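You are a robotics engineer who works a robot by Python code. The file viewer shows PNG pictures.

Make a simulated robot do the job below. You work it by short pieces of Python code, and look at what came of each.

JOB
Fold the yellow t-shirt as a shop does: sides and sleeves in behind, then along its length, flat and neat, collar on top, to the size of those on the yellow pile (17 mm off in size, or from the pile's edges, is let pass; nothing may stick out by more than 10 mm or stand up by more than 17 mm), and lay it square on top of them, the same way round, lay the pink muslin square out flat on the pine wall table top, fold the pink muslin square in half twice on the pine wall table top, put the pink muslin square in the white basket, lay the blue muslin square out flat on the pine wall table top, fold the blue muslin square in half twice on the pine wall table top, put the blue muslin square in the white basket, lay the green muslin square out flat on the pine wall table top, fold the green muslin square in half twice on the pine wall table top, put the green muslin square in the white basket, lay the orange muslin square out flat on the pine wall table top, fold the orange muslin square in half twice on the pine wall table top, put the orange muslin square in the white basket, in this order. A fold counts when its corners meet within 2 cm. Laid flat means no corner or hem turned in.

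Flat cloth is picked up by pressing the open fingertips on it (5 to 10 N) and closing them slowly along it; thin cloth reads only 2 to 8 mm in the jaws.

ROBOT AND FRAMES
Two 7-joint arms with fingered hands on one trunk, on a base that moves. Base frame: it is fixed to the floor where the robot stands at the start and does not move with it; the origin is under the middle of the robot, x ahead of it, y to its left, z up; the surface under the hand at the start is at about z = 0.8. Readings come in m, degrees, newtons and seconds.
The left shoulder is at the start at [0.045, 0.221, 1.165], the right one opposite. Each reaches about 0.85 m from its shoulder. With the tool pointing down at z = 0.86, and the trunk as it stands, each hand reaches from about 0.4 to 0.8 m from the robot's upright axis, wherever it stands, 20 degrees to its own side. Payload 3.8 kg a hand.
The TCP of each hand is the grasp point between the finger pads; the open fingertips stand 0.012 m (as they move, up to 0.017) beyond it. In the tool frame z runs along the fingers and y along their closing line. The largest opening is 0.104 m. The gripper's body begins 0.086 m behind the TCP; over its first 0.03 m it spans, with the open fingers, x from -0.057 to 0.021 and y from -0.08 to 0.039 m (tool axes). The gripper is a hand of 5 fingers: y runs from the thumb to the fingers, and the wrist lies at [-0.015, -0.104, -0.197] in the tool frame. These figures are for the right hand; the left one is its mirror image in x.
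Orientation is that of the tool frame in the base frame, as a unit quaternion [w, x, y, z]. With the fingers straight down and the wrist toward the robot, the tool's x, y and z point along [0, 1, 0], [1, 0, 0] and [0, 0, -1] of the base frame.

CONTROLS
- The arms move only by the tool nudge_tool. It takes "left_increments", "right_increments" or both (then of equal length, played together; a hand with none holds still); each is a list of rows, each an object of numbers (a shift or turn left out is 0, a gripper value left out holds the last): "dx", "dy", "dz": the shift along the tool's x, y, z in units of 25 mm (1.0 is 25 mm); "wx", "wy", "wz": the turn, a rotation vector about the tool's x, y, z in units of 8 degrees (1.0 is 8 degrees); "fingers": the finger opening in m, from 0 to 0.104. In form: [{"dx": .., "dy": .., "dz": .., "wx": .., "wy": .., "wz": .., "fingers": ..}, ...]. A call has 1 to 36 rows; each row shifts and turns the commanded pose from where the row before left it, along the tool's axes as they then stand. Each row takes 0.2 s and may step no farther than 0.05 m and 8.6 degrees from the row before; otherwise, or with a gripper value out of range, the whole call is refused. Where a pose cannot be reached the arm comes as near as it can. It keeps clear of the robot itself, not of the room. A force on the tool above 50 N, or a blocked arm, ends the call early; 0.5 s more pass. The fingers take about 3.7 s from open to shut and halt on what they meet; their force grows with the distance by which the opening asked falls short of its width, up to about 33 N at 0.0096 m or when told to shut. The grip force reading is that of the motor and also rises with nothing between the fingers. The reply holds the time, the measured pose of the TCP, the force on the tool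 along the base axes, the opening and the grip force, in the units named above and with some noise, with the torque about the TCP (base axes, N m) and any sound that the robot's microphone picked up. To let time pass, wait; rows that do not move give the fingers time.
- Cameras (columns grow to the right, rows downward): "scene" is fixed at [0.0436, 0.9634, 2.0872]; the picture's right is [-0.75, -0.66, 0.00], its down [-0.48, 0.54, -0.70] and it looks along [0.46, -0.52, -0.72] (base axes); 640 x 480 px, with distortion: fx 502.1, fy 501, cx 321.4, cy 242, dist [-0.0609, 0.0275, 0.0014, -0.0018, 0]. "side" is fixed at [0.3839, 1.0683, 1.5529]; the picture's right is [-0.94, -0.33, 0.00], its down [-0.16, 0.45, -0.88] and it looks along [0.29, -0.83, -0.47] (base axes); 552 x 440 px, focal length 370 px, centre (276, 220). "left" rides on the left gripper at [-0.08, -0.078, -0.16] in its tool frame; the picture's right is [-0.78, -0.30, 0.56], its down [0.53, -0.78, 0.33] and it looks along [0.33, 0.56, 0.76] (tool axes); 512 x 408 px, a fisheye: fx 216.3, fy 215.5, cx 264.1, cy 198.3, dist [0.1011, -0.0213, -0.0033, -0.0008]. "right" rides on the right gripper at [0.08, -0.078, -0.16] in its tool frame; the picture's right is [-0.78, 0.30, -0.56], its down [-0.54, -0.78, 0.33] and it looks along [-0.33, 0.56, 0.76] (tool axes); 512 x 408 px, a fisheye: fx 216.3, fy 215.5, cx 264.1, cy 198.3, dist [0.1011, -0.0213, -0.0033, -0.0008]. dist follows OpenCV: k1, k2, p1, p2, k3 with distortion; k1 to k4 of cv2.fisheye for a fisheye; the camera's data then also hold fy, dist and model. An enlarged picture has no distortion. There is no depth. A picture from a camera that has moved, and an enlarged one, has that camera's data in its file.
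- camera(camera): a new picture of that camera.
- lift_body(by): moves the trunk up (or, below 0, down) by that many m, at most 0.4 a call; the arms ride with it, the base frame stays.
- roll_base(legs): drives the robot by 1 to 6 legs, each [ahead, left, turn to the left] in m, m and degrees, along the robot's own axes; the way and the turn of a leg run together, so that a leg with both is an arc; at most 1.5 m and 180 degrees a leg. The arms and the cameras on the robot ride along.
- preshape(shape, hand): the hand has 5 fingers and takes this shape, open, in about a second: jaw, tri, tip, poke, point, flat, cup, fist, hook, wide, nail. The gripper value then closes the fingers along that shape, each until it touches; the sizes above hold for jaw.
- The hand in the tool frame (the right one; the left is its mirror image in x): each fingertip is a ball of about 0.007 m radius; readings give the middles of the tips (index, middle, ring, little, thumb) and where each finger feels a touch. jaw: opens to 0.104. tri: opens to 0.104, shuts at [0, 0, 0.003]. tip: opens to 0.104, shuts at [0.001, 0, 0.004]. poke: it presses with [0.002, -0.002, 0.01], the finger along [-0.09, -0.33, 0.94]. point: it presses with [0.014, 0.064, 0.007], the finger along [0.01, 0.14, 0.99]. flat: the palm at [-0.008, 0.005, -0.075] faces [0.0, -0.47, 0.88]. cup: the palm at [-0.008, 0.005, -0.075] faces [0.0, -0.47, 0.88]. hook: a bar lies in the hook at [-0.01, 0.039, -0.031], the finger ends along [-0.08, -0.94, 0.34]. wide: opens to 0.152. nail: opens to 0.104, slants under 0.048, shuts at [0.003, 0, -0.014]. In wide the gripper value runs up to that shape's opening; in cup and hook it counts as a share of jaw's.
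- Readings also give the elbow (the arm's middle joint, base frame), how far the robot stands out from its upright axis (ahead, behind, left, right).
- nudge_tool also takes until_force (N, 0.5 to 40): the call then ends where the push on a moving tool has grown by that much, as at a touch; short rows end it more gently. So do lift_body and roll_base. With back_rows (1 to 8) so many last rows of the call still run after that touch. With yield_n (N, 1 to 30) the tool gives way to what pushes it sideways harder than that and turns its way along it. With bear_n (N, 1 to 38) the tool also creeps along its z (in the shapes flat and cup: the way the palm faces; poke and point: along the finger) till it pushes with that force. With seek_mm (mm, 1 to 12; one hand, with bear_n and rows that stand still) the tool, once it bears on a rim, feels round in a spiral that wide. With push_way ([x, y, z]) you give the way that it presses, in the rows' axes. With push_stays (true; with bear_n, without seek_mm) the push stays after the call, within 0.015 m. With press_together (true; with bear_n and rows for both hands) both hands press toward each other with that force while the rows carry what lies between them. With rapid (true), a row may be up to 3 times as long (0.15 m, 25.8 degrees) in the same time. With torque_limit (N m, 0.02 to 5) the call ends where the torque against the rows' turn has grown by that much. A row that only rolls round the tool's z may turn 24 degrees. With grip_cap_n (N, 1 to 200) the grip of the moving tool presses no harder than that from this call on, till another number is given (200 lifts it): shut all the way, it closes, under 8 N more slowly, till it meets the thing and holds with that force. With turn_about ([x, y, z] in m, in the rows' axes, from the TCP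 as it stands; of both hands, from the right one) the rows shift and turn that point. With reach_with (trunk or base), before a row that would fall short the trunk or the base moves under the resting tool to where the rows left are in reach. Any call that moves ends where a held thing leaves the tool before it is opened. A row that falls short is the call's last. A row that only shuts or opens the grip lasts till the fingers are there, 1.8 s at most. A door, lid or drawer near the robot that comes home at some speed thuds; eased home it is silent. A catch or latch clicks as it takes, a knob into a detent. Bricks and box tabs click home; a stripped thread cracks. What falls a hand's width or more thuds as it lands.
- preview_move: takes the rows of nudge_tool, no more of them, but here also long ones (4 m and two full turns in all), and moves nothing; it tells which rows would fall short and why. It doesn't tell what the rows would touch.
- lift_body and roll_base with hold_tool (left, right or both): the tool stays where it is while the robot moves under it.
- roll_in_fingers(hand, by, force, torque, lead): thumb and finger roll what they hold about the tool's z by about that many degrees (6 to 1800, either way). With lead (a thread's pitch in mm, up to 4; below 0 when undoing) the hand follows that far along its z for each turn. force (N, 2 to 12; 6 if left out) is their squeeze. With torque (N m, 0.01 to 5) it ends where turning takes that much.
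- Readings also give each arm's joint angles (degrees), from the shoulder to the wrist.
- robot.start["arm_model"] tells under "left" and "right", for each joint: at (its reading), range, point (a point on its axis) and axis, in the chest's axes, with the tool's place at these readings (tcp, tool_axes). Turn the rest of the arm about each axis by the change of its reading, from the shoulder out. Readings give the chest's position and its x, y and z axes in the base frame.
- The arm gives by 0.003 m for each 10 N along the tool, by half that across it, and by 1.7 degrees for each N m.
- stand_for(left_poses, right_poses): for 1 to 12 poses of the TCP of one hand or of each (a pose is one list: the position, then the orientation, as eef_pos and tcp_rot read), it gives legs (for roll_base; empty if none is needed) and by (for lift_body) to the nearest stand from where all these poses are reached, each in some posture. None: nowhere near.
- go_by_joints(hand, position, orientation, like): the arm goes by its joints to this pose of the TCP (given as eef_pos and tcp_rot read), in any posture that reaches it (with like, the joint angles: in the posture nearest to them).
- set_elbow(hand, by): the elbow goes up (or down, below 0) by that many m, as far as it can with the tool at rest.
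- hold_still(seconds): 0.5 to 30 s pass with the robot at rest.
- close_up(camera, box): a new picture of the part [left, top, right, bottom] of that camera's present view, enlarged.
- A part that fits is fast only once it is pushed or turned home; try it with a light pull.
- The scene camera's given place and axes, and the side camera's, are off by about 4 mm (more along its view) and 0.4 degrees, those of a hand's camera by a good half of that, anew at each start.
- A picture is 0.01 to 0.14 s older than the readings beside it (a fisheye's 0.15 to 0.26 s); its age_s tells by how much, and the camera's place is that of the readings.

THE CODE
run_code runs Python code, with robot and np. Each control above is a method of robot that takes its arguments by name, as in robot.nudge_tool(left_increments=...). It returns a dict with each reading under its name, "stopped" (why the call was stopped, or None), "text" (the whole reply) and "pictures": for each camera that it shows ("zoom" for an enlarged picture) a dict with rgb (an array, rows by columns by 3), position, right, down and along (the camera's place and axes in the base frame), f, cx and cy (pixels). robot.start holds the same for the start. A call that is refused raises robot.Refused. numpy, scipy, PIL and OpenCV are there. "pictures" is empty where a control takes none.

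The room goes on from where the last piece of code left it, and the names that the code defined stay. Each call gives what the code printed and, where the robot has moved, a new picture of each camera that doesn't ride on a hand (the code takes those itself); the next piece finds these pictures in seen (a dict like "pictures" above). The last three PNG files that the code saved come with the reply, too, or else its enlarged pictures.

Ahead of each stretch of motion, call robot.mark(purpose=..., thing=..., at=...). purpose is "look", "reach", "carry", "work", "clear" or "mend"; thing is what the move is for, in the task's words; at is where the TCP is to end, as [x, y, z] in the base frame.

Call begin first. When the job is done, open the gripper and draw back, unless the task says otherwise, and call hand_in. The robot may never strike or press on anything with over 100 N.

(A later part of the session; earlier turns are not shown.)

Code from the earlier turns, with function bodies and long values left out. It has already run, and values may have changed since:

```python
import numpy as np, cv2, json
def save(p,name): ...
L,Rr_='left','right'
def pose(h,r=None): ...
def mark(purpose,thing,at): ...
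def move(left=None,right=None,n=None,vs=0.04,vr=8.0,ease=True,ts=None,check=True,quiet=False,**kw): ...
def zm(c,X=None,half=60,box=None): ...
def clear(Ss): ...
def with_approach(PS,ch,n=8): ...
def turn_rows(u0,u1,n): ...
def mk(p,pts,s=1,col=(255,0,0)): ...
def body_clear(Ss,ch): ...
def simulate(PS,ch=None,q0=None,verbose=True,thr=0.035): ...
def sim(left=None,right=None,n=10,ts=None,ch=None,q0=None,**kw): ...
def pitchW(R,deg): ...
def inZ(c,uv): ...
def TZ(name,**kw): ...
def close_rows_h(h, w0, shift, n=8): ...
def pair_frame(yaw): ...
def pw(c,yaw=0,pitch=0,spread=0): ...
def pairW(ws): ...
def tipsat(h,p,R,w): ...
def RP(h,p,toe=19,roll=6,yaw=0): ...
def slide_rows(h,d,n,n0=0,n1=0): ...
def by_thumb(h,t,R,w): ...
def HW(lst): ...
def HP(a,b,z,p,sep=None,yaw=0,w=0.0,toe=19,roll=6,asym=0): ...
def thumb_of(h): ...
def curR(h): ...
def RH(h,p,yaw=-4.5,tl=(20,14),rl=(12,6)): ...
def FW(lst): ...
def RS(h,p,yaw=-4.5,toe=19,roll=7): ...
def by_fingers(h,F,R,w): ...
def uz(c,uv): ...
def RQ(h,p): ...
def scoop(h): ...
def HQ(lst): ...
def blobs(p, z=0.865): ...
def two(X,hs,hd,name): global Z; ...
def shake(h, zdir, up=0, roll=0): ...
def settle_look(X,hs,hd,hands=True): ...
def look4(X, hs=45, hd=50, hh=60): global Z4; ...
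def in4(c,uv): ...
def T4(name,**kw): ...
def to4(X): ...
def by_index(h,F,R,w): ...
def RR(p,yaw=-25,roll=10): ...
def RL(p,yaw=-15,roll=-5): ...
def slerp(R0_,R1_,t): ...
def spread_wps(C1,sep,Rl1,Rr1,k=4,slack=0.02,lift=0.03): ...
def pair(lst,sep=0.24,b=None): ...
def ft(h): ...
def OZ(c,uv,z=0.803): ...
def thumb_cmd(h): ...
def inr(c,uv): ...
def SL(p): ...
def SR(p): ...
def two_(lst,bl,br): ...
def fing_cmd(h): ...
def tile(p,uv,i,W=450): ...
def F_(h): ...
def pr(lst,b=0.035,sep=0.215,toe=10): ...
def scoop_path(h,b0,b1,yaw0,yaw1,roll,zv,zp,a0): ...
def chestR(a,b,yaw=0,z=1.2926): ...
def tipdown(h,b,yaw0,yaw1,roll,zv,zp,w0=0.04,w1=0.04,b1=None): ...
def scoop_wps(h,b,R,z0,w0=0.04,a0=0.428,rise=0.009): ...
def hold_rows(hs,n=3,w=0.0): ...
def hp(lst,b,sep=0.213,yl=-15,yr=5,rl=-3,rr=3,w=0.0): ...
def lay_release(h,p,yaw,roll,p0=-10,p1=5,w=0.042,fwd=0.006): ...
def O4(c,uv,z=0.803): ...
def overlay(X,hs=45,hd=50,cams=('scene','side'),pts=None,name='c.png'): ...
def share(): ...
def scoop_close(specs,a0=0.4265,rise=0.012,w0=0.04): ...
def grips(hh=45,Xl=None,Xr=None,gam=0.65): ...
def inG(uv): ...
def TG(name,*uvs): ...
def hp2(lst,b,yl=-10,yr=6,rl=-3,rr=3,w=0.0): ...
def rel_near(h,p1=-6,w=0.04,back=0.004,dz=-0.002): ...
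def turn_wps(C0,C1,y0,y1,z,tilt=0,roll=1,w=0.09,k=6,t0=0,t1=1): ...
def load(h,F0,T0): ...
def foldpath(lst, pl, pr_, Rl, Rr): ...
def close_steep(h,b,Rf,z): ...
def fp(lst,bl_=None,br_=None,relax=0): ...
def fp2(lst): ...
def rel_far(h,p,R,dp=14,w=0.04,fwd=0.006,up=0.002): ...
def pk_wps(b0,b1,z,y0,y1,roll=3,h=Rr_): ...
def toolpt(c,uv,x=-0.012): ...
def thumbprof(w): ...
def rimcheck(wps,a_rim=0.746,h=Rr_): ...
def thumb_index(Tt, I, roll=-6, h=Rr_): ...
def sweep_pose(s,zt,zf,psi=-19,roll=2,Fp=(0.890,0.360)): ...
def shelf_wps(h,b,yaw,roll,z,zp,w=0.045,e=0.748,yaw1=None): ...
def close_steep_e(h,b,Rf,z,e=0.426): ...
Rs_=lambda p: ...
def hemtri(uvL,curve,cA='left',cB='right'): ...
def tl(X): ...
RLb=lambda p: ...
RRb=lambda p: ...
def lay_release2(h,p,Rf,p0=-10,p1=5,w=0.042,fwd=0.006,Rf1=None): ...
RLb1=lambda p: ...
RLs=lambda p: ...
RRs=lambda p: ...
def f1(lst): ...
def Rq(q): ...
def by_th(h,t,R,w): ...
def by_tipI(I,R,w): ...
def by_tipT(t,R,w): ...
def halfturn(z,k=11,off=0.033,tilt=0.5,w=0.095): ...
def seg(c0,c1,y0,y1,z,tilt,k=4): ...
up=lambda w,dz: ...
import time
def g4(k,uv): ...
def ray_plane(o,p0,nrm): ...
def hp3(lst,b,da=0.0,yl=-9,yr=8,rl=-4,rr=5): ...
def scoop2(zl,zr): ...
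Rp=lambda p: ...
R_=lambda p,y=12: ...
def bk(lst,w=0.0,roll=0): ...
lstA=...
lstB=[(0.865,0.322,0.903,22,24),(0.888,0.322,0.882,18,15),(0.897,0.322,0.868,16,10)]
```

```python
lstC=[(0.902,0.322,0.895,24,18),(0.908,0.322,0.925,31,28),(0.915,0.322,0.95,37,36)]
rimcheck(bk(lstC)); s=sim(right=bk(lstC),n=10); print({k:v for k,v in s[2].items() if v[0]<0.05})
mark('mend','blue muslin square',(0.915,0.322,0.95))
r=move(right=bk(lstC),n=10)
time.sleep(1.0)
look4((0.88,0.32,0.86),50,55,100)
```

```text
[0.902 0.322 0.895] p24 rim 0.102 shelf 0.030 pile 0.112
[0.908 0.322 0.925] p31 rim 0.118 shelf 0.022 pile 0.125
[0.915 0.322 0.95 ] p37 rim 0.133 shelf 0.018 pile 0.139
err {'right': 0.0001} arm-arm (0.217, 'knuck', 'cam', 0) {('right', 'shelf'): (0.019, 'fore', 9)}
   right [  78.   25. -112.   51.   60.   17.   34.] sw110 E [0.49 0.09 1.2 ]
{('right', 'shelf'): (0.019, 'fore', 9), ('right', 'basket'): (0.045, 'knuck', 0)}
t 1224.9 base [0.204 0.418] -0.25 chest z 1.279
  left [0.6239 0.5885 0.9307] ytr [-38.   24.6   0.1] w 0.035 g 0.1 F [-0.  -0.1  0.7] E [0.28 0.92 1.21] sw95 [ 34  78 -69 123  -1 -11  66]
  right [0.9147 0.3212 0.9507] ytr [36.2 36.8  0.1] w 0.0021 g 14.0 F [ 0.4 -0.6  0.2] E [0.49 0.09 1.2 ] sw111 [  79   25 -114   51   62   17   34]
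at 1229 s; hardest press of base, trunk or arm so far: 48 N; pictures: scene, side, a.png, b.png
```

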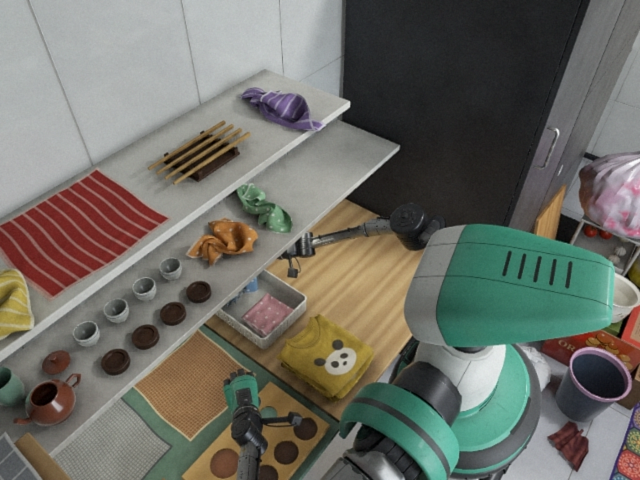

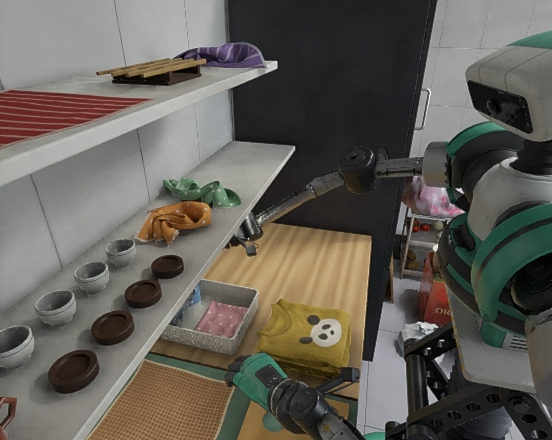

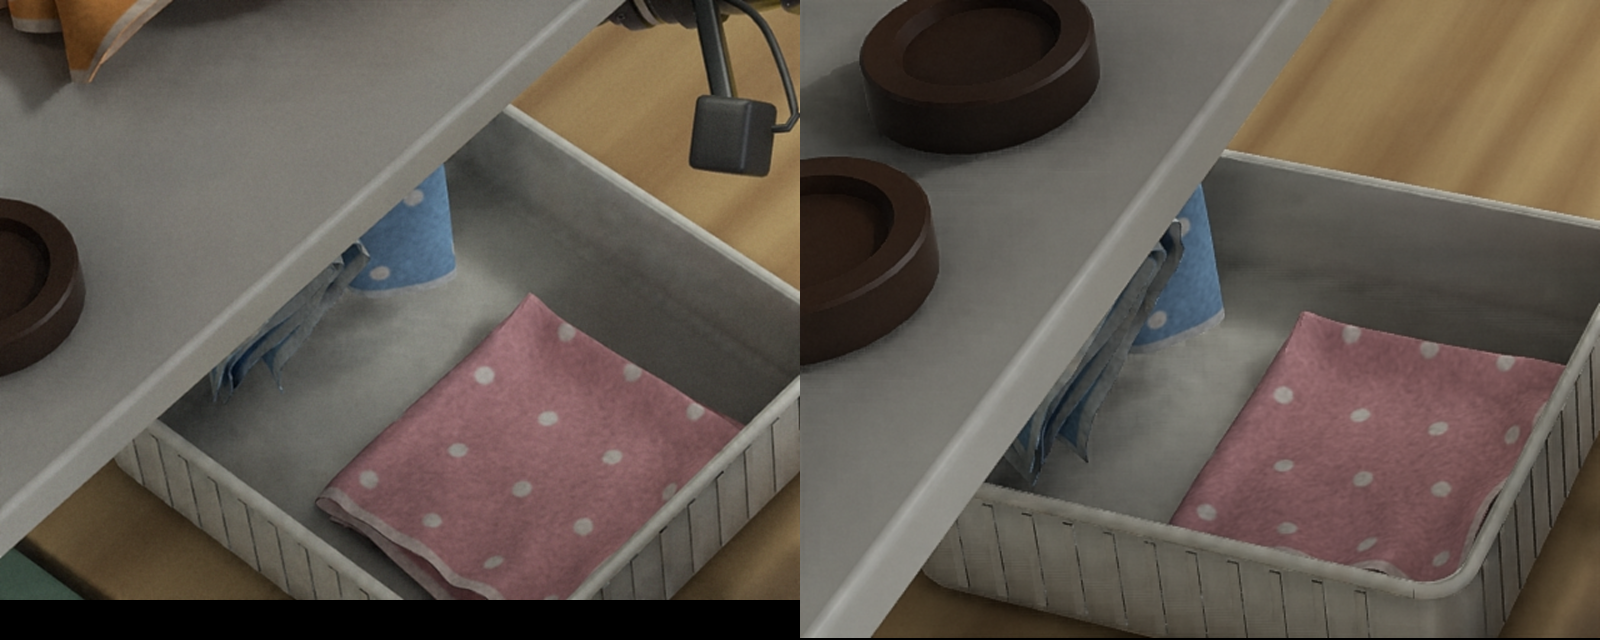

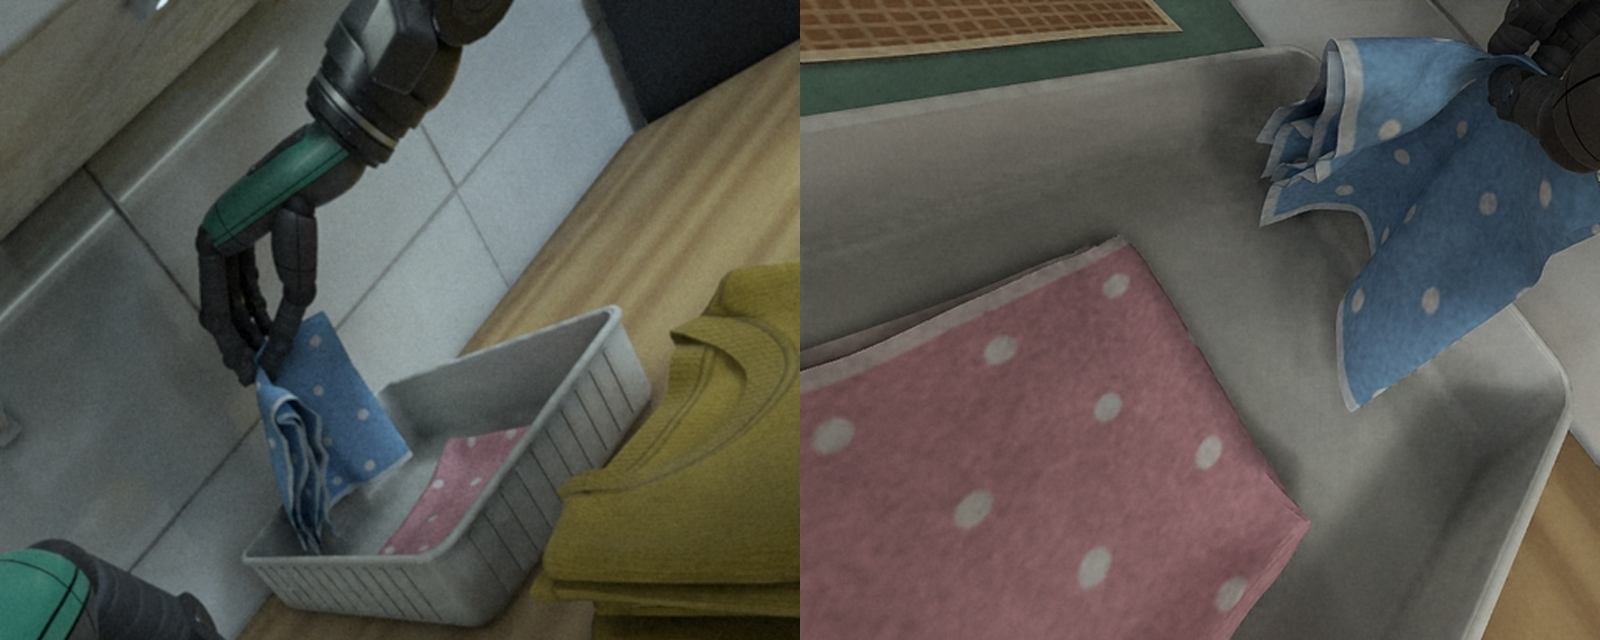

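```python
p0=pose(Rr_)[0]
for nm,kw in (('L1',dict(scene=(281,391),side=(1086,462),right=(1260,226))),('L3',dict(scene=(215,403),side=(1033,485))),('R',dict(scene=(456,273),side=(1224,317),right=(1352,412),left=(412,457))),('pinkFL',dict(scene=(315,500),right=(1124,236))),('pinkFR',dict(scene=(530,293),side=(1305,311),right=(1309,521)))):
    X=T4(nm,**kw); print('   rel',(X-p0).round(3))
print('far rim'); O4('left',(245,555),0.864); O4('left',(388,385),0.864); O4('right',(1568,385),0.864); O4('right',(1505,305),0.864); O4('right',(1290,48),0.864)
print('far floor edge'); O4('right',(1440,390),0.805)
```

```text
L1 [0.9136 0.3603 0.8161] [array([2.8, 4.2]), array([2.2, 2. ]), array([ 5.8, -3.4])]
   rel [-0.001  0.039 -0.135]
L3 [0.9234 0.3852 0.8279] [array([2.3, 2.6]), array([-2.2, -1.7])]
   rel [ 0.009  0.064 -0.123]
R [0.894  0.2789 0.8243] [array([2.5, 4.5]), array([1.4, 1.7]), array([ 5.5, -2.7]), array([-0.6, -0.1])]
   rel [-0.021 -0.042 -0.126]
pinkFL [0.8716 0.3854 0.8064] [array([4.2, 4.5]), array([ 5.2, -3.3])]
   rel [-0.043  0.064 -0.144]
pinkFR [0.8631 0.2683 0.8259] [array([3.1, 2.8]), array([1.5, 1.2]), array([ 5.5, -6.4])]
   rel [-0.052 -0.053 -0.125]
far rim
left (245, 555) [0.9354 0.4195 0.864 ]
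left (388, 385) [0.9258 0.2331 0.864 ]
right (1568, 385) [0.9397 0.2278 0.864 ]
right (1505, 305) [0.9402 0.2654 0.864 ]
right (1290, 48) [0.9354 0.4164 0.864 ]
far floor edge
right (1440, 390) [0.9437 0.2573 0.805 ]
at 1229 s; hardest press of base, trunk or arm so far: 48 N; pictures: none, as the robot has not moved
```

```python
lstC=[(0.912,0.319,0.939,35,41),(0.895,0.322,0.927,34,42),(0.872,0.325,0.913,32,40),(0.848,0.326,0.895,30,34)]
rimcheck(bk(lstC)); s=sim(right=bk(lstC),n=10); print({k:v for k,v in s[2].items() if v[0]<0.05})
mark('carry','blue muslin square',(0.81,0.324,0.85))
r=move(right=bk(lstC),n=11)
time.sleep(0.5)
look4((0.87,0.32,0.85),45,50,90)
```

```text
[0.912 0.319 0.939] p35 rim 0.129 shelf 0.022 pile 0.138
[0.895 0.322 0.927] p34 rim 0.114 shelf 0.031 pile 0.122
[0.872 0.325 0.913] p32 rim 0.098 shelf 0.039 pile 0.102
[0.848 0.326 0.895] p30 rim 0.075 shelf 0.060 pile 0.078
err {'right': 0.0001} arm-arm (0.257, 'knuck', 'cam', 9) {('right', 'shelf'): (0.016, 'fore', 0)}
   right [ 53.  34. -73.  69.  60.  -6.   2.] sw75 E [0.43 0.05 1.12]
{('right', 'shelf'): (0.016, 'fore', 0), ('right', 'wall'): (0.049, 'knuck', 0)}
t 1232.4 base [0.204 0.418] -0.25 chest z 1.279
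  left [0.6239 0.5884 0.9305] ytr [-38.   24.6   0.1] w 0.035 g 0.1 F [-0.6  0.   0.8] E [0.28 0.92 1.21] sw95 [ 34  78 -69 123  -1 -11  66]
  right [0.8488 0.3262 0.8937] ytr [34.  30.2 -0.1] w 0.0021 g 13.5 F [ 0.3 -0.5  0.2] E [0.43 0.06 1.12] sw74 [ 52  33 -72  68  64  -6  -3]
at 1233 s; hardest press of base, trunk or arm so far: 48 N; pictures: scene, side, a.png, b.png
```

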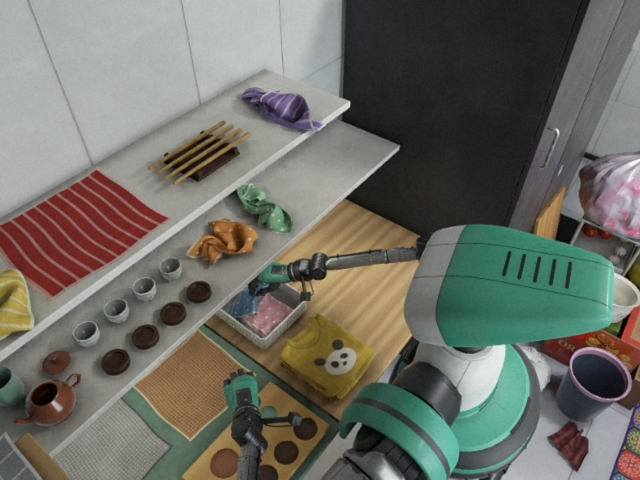

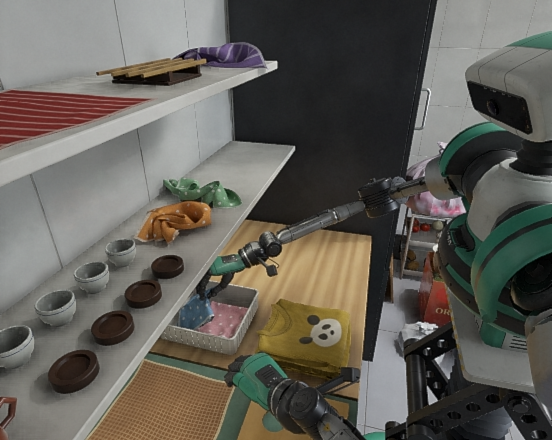

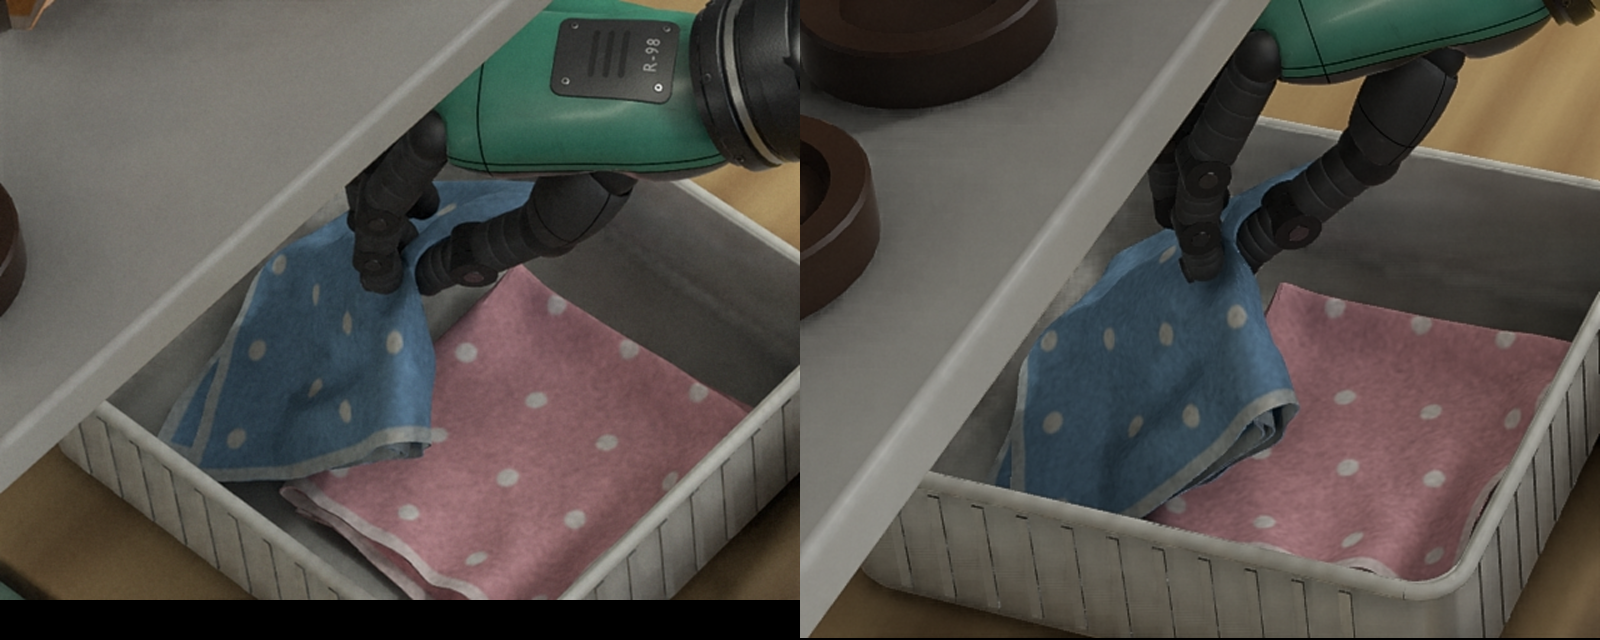

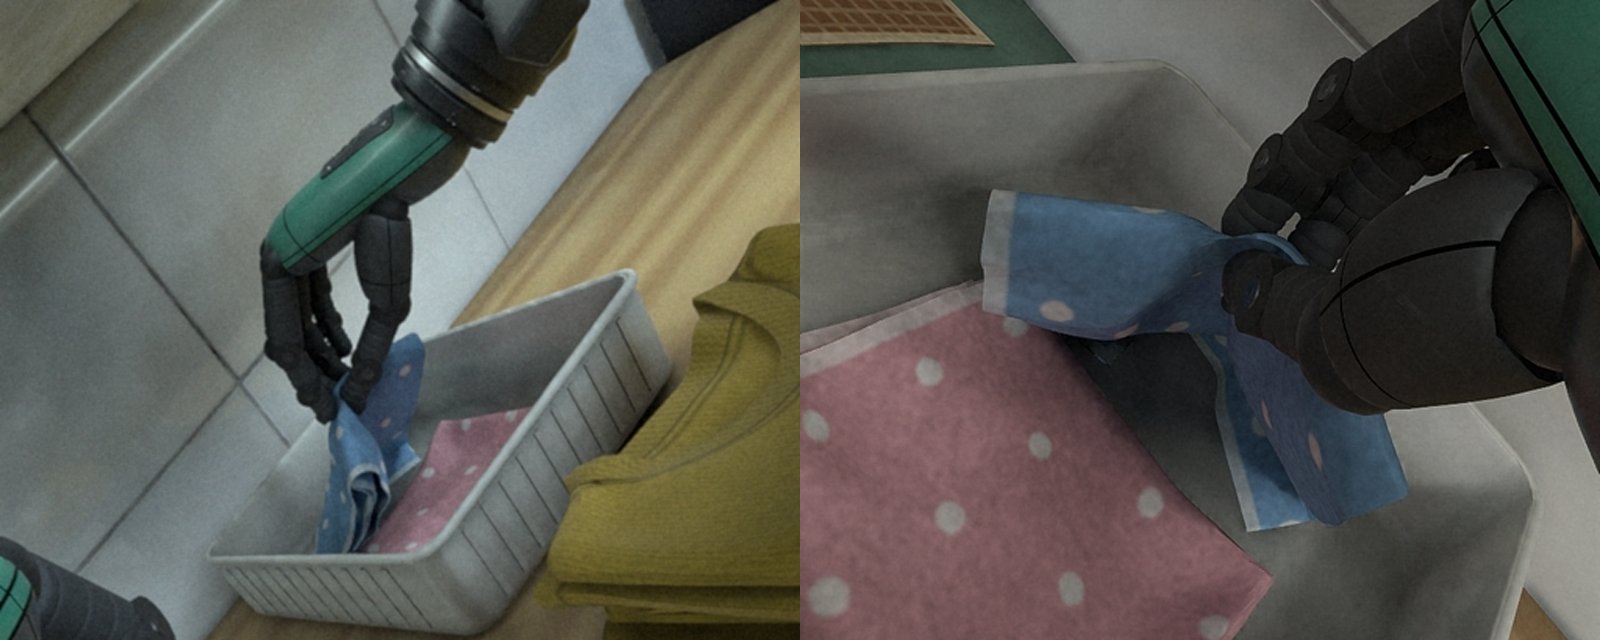

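```python
p=zm('right',(0.895,0.31,0.81),50); im=(255*(p['rgb']/255.)**0.55).astype(np.uint8); save(cv2.resize(im,(1200,956),interpolation=cv2.INTER_CUBIC),'c.png'); ZR=p
T4('Rcorner',right=(1246,531),left=(421,462)); O4('right',(1246,531),0.807); O4('right',(1100,362),0.807); O4('right',(1310,522),0.807); O4('right',(1195,335),0.807)
p=zm('left',(0.895,0.31,0.82),35); im=(255*(p['rgb']/255.)**0.6).astype(np.uint8); save(cv2.resize(im,(1000,797),interpolation=cv2.INTER_CUBIC),'a.png')
```

```text
Rcorner [0.8889 0.2773 0.8038] [array([-0.9,  1.8]), array([-0.8, -0.2])]
right (1246, 531) [0.8866 0.278  0.807 ]
right (1100, 362) [0.8813 0.3456 0.807 ]
right (1310, 522) [0.9129 0.2639 0.807 ]
right (1195, 335) [0.9281 0.3359 0.807 ]
at 1233 s; hardest press of base, trunk or arm so far: 48 N; pictures: c.png, a.png
```

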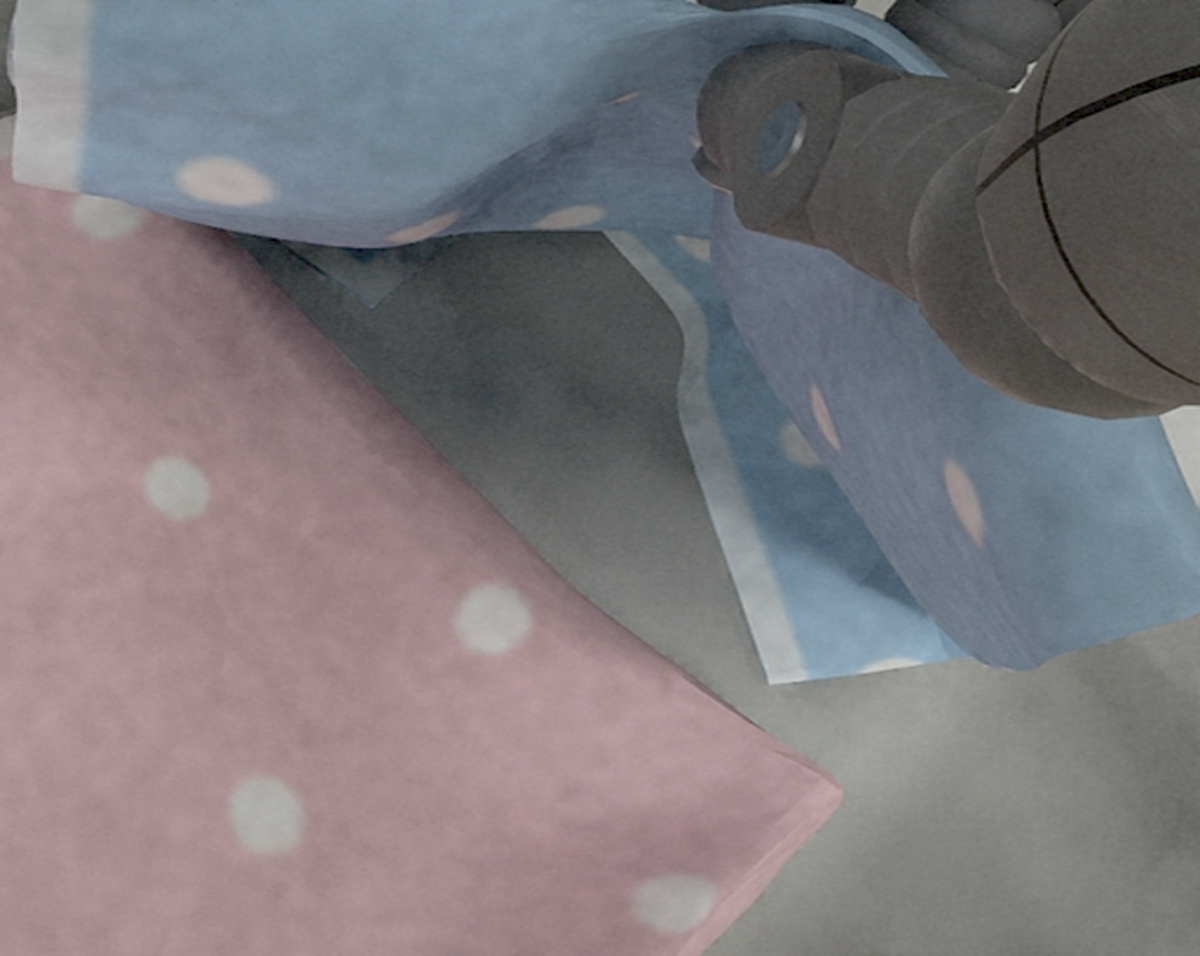

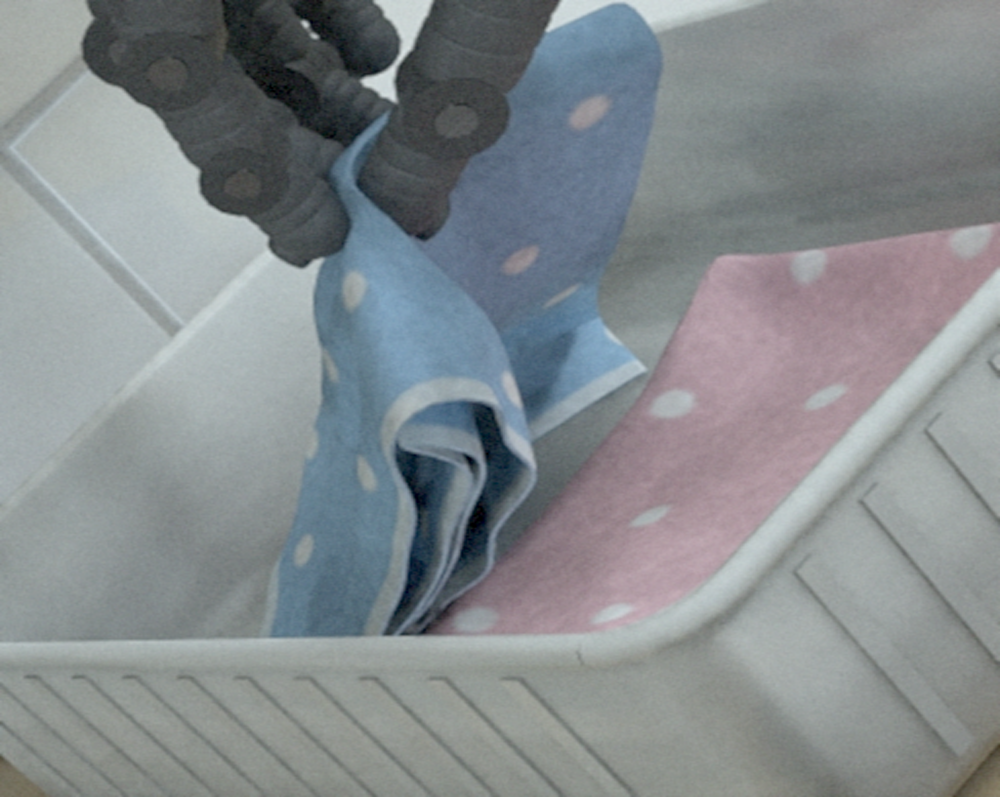

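```python
lstU=[(0.845,0.324,0.93,31,35),(0.825,0.322,0.957,31,37),(0.79,0.322,0.962,29,38),(0.768,0.322,0.96,27,38)]
lstB=[(0.771,0.322,0.947,25,37),(0.794,0.322,0.925,21,33),(0.818,0.322,0.90,16,26),(0.843,0.322,0.876,10,18),(0.866,0.322,0.854,5,10)]
rimcheck(bk(lstU+lstB))
s=sim(right=bk(lstU),n=10); print({k:v for k,v in s[2].items() if v[0]<0.05})
s=sim(right=bk(lstB),n=12,q0=s[3]); print({k:v for k,v in s[2].items() if v[0]<0.05})
mark('mend','blue muslin square',(0.768,0.322,0.96))
r=move(right=bk(lstU),n=12)
time.sleep(1.0)
look4((0.78,0.32,0.86),45,50,90)
```

```text
[0.845 0.324 0.93 ] p31 rim 0.097 shelf 0.034 pile 0.106
[0.825 0.322 0.957] p31 rim 0.106 shelf 0.028 pile 0.127
[0.79  0.322 0.962] p29 rim 0.098 shelf 0.031 pile 0.108
[0.768 0.322 0.96 ] p27 rim 0.095 shelf 0.043 pile 0.094
[0.771 0.322 0.947] p25 rim 0.083 shelf 0.046 pile 0.085
[0.794 0.322 0.925] p21 rim 0.067 shelf 0.043 pile 0.087
[0.818 0.322 0.9  ] p16 rim 0.061 shelf 0.031 pile 0.094
[0.843 0.322 0.876] p10 rim 0.070 shelf 0.017 pile 0.099
[0.866 0.322 0.854] p5 rim 0.083 shelf 0.021 pile 0.106
err {'right': 0.0002} arm-arm (0.26, 'knuck', 'cam', 0) {('right', 'shelf'): (0.021, 'flange', 6)}
   right [ 43.  47. -59.  98.  48. -23.  12.] sw69 E [ 0.38 -0.    1.12]
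{('right', 'shelf'): (0.021, 'flange', 6)}
err {'right': 0} arm-arm (0.208, 'knuck', 'cam', 10) {('right', 'shelf'): (0.018, 'wrist', 8), ('right', 'basket'): (0.02, 'knuck', 11)}
   right [ 53.  14. -57.  52.  29. -43.  29.] sw53 E [0.46 0.15 1.11]
{('right', 'shelf'): (0.018, 'wrist', 8), ('right', 'basket'): (0.02, 'knuck', 11)}
t 1235.6 base [0.204 0.418] -0.25 chest z 1.278
  left [0.6238 0.5885 0.9306] ytr [-38.   24.6   0.1] w 0.035 g 0.1 F [-0.3  0.   0.9] E [0.28 0.92 1.21] sw95 [ 34  78 -69 123  -1 -11  66]
  right [0.768  0.3221 0.9601] ytr [37.8 27.2 -0.1] w 0.0021 g 14.0 F [ 0.1 -0.7  0.3] E [ 0.37 -0.    1.12] sw68 [ 42  47 -58  98  47 -23  12]
at 1243 s; hardest press of base, trunk or arm so far: 48 N; pictures: scene, side, a.png, b.png
```

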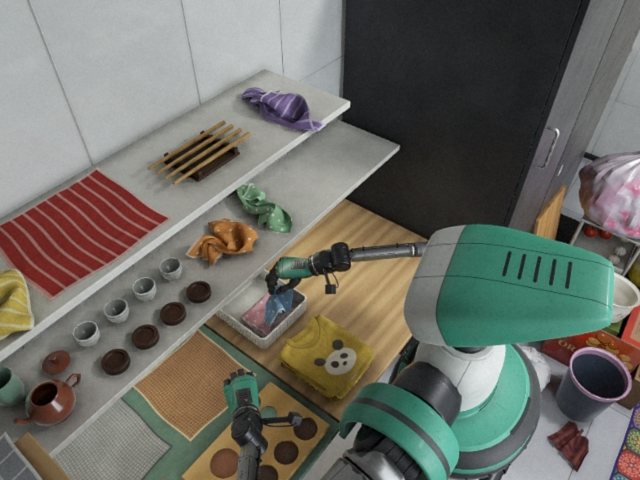

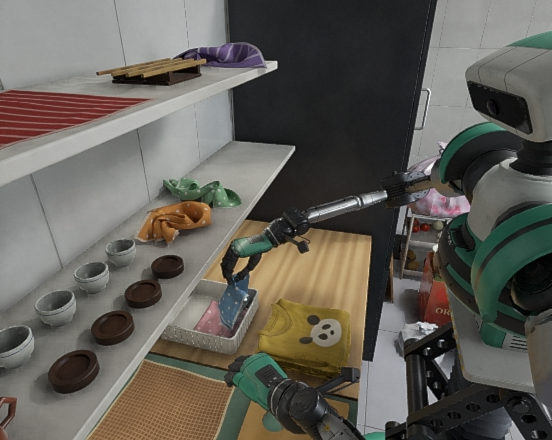

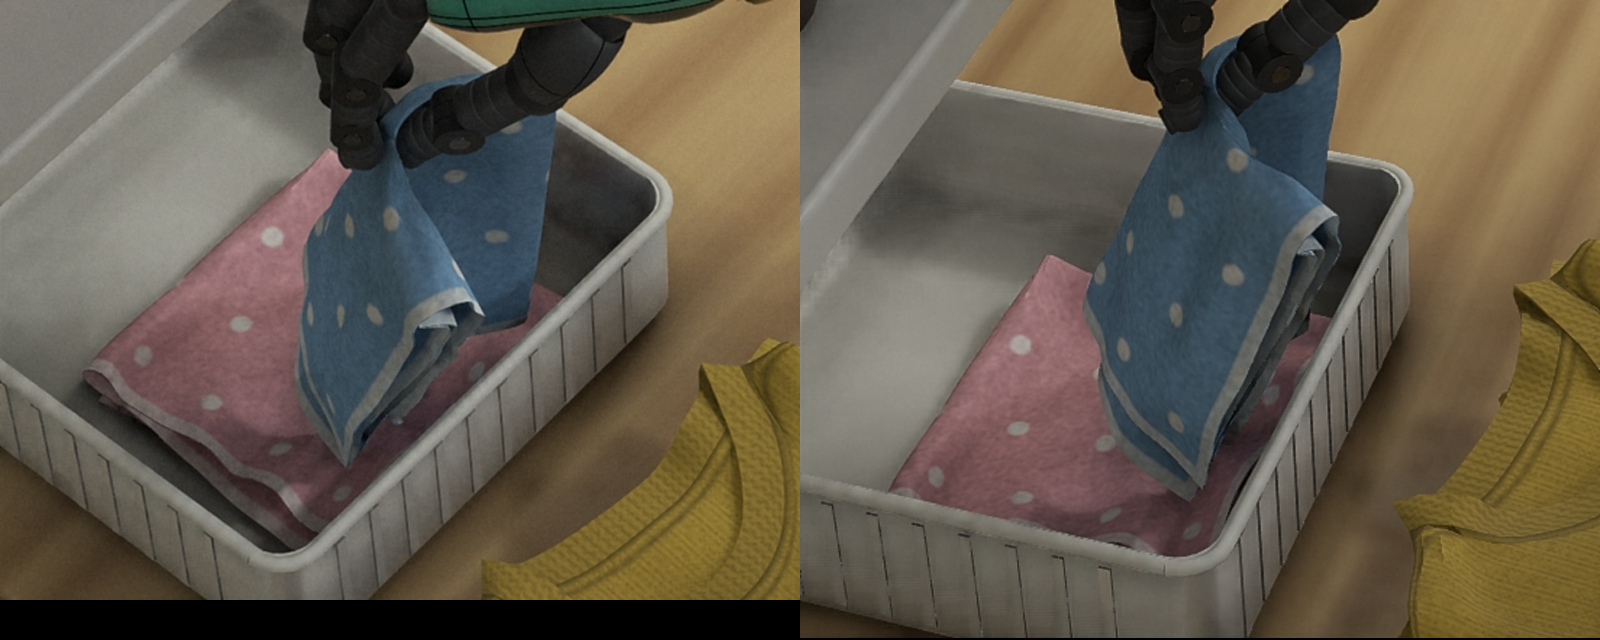

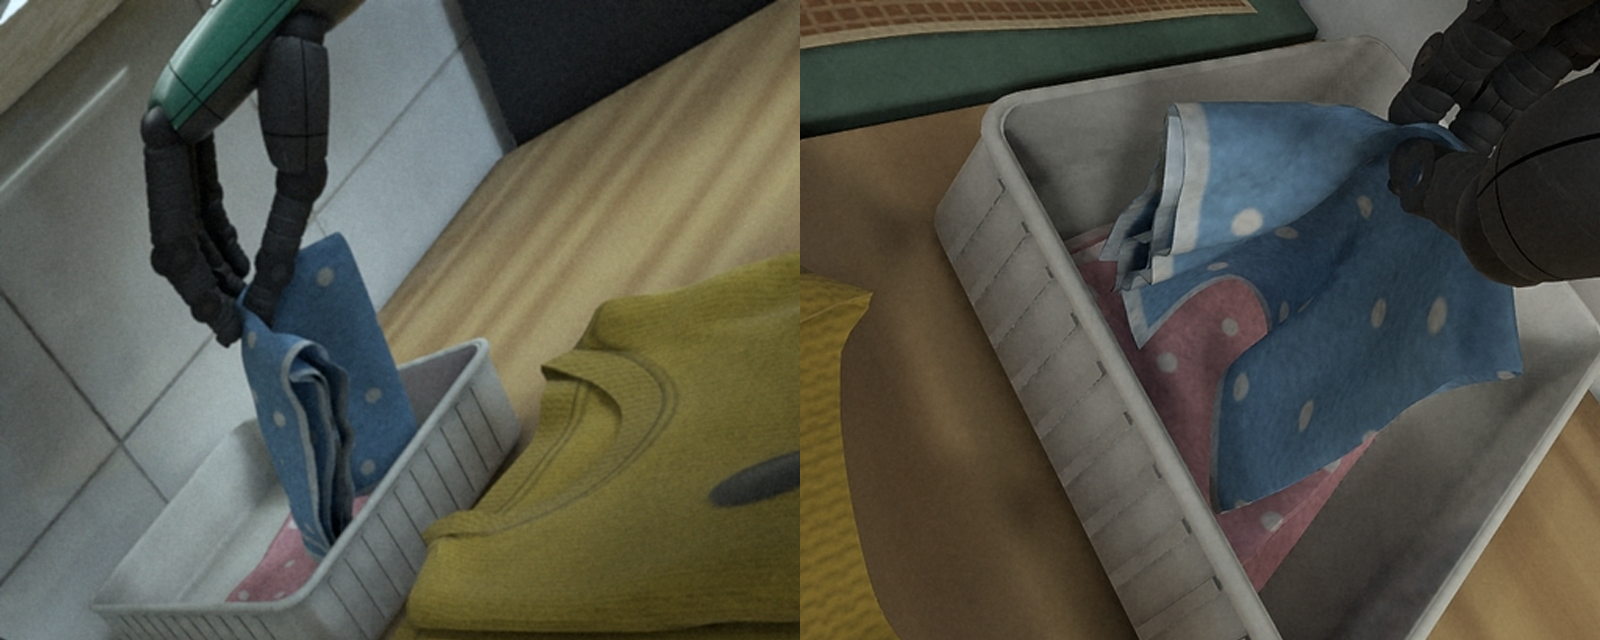

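```python
mark('carry','blue muslin square',(0.866,0.322,0.854))
lstB=[(0.771,0.323,0.946,25,37),(0.794,0.324,0.925,21,32),(0.818,0.324,0.90,17,24),(0.843,0.323,0.876,11,16),(0.866,0.322,0.854,6,8)]
r=move(right=bk(lstB),n=16)
time.sleep(0.5)
look4((0.83,0.32,0.83),45,50,90)
```

```text
t 1247.6 base [0.204 0.418] -0.25 chest z 1.278
  left [0.6239 0.5886 0.9304] ytr [-38.   24.6   0.1] w 0.035 g 0.0 F [-0.5  0.   0.8] E [0.28 0.92 1.21] sw95 [ 34  78 -69 123  -1 -11  66]
  right [0.8655 0.3226 0.8536] ytr [8.3 5.9 0. ] w 0.0021 g 13.9 F [ 0.4 -0.3  0.6] E [0.45 0.15 1.1 ] sw50 [ 51  13 -54  53  24 -44  31]
at 1248 s; hardest press of base, trunk or arm so far: 48 N; pictures: scene, side, a.png, b.png
```

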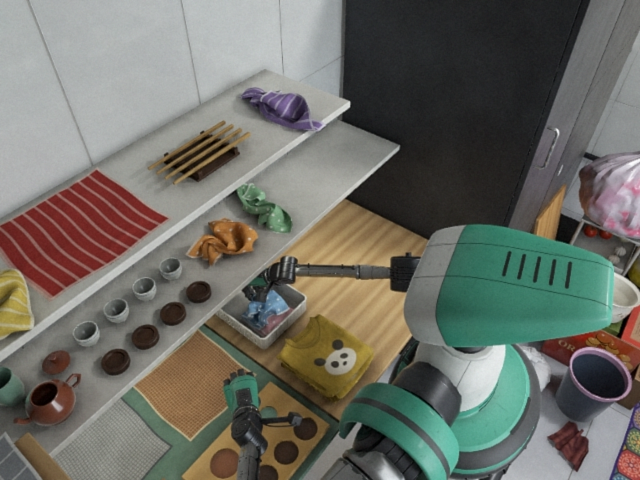

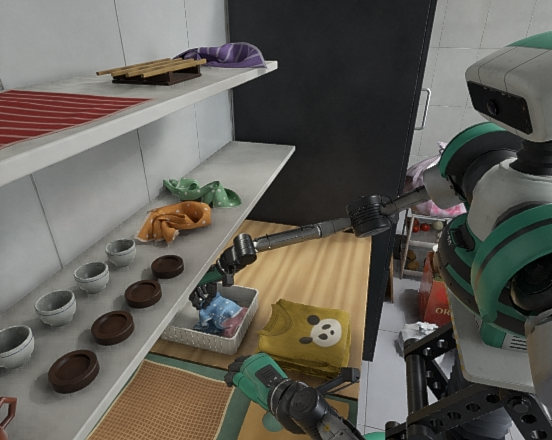

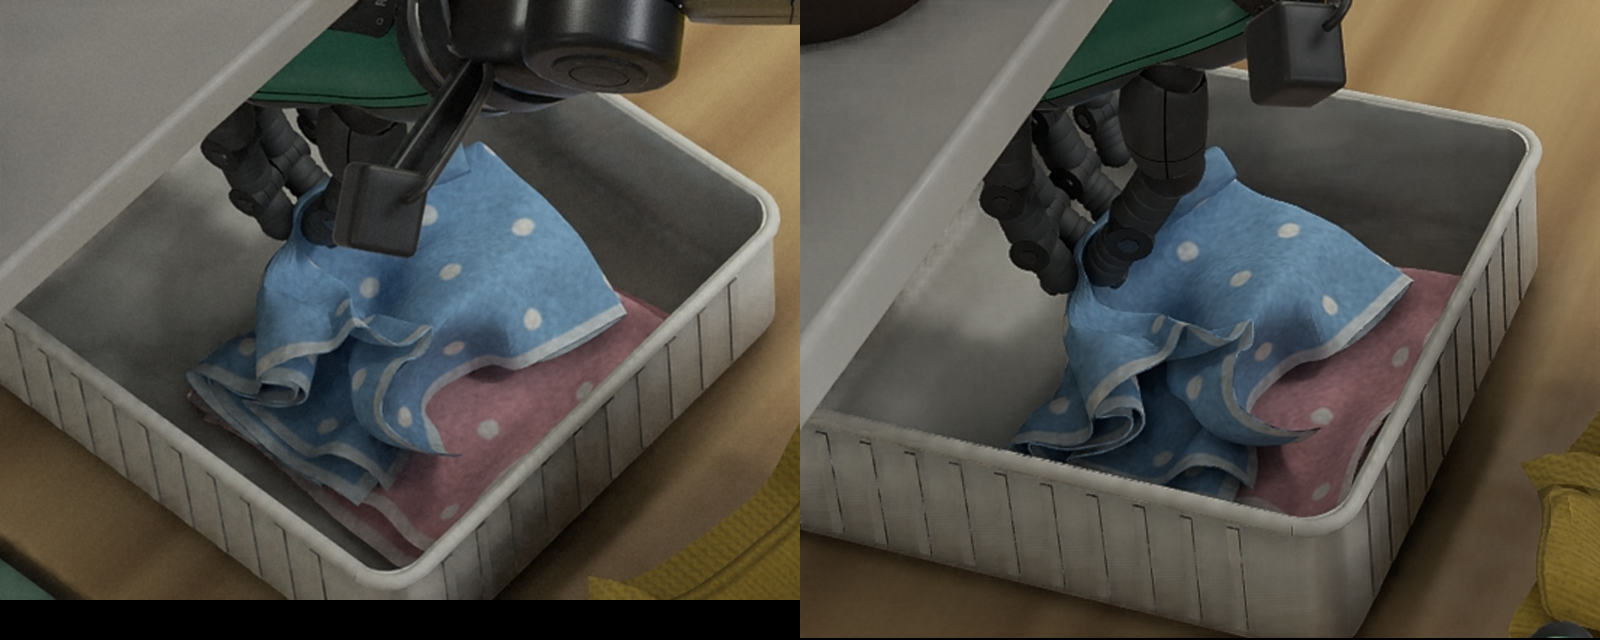

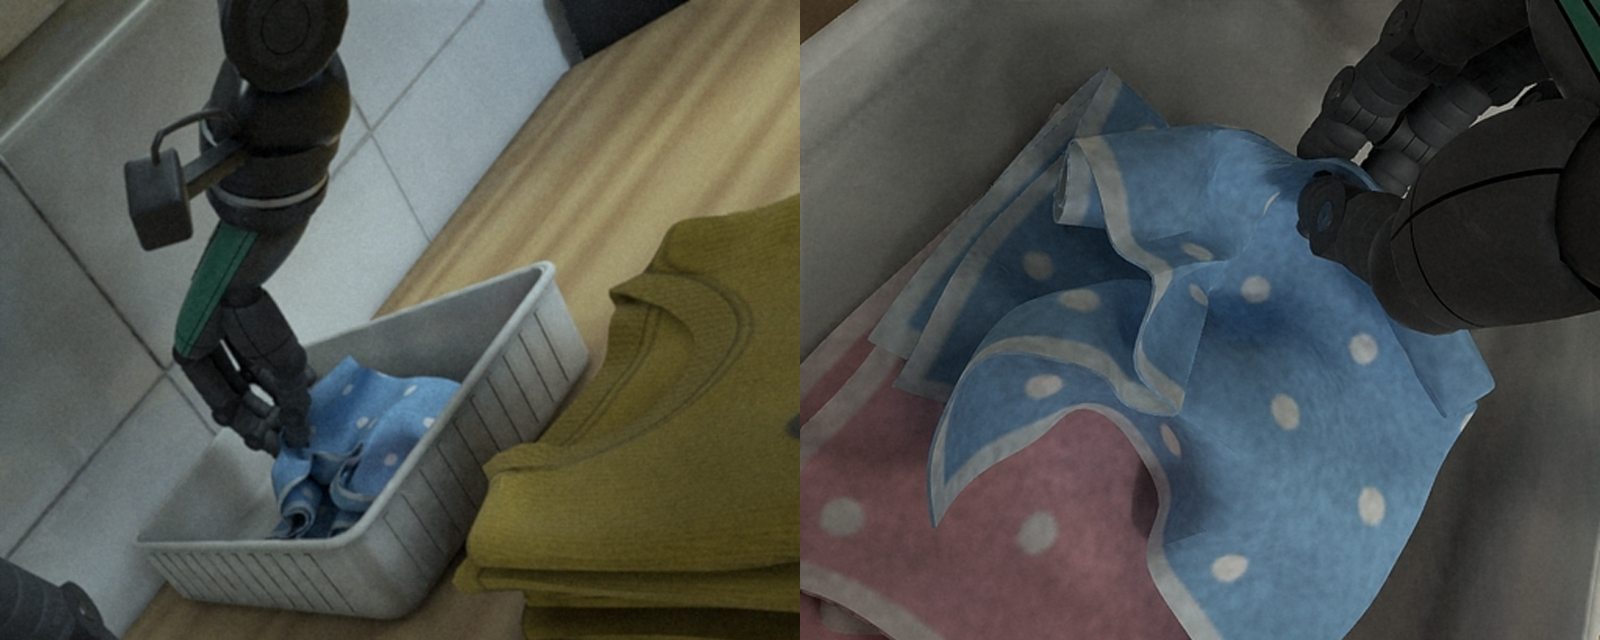

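```python
lstU=[(0.85,0.322,0.885,16,12),(0.83,0.322,0.93,26,16),(0.80,0.322,0.972,30,18),(0.765,0.321,0.99,30,16),(0.733,0.319,1.004,26,14),(0.70,0.315,1.022,17,12)]
rimcheck(bk(lstU))
s=sim(right=bk(lstU),n=16); print({k:v for k,v in s[2].items() if v[0]<0.05})
mark('mend','blue muslin square',(0.70,0.315,1.022))
r=move(right=bk(lstU),n=20)
time.sleep(1.0)
look4((0.72,0.32,0.93),50,55,100)
```

```text
[0.85  0.322 0.885] p16 rim 0.075 shelf 0.031 pile 0.096
[0.83  0.322 0.93 ] p26 rim 0.086 shelf 0.048 pile 0.110
[0.8   0.322 0.972] p30 rim 0.109 shelf 0.038 pile 0.118
[0.765 0.321 0.99 ] p30 rim 0.124 shelf 0.021 pile 0.116
[0.733 0.319 1.004] p26 rim 0.143 shelf 0.014 pile 0.124
[0.7   0.315 1.022] p17 rim 0.174 shelf 0.014 pile 0.146
err {'right': 0} arm-arm (0.202, 'knuck', 'cam', 2) {('right', 'shelf'): (0.002, 'palm', 10), ('right', 'basket'): (0.031, 'knuck', 0)}
   right [ 32.  42. -44. 123.  16. -70.  46.] sw53 E [0.36 0.01 1.09]
{('right', 'shelf'): (0.002, 'palm', 10), ('right', 'basket'): (0.031, 'knuck', 0)}
t 1252.0 base [0.204 0.418] -0.25 chest z 1.278
  left [0.6238 0.5884 0.9307] ytr [-38.   24.6   0.1] w 0.035 g 0.1 F [-0.2 -0.1  1. ] E [0.28 0.92 1.21] sw95 [ 34  78 -69 123  -1 -11  66]
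  right [0.7004 0.3161 1.0225] ytr [11.8 17.  -0.3] w 0.0021 g 13.8 F [ 0.2 -0.4  0.5] E [0.36 0.02 1.09] sw53 [ 33  41 -44 123  16 -70  46]
at 1253 s; hardest press of base, trunk or arm so far: 48 N; pictures: scene, side, a.png, b.png
```

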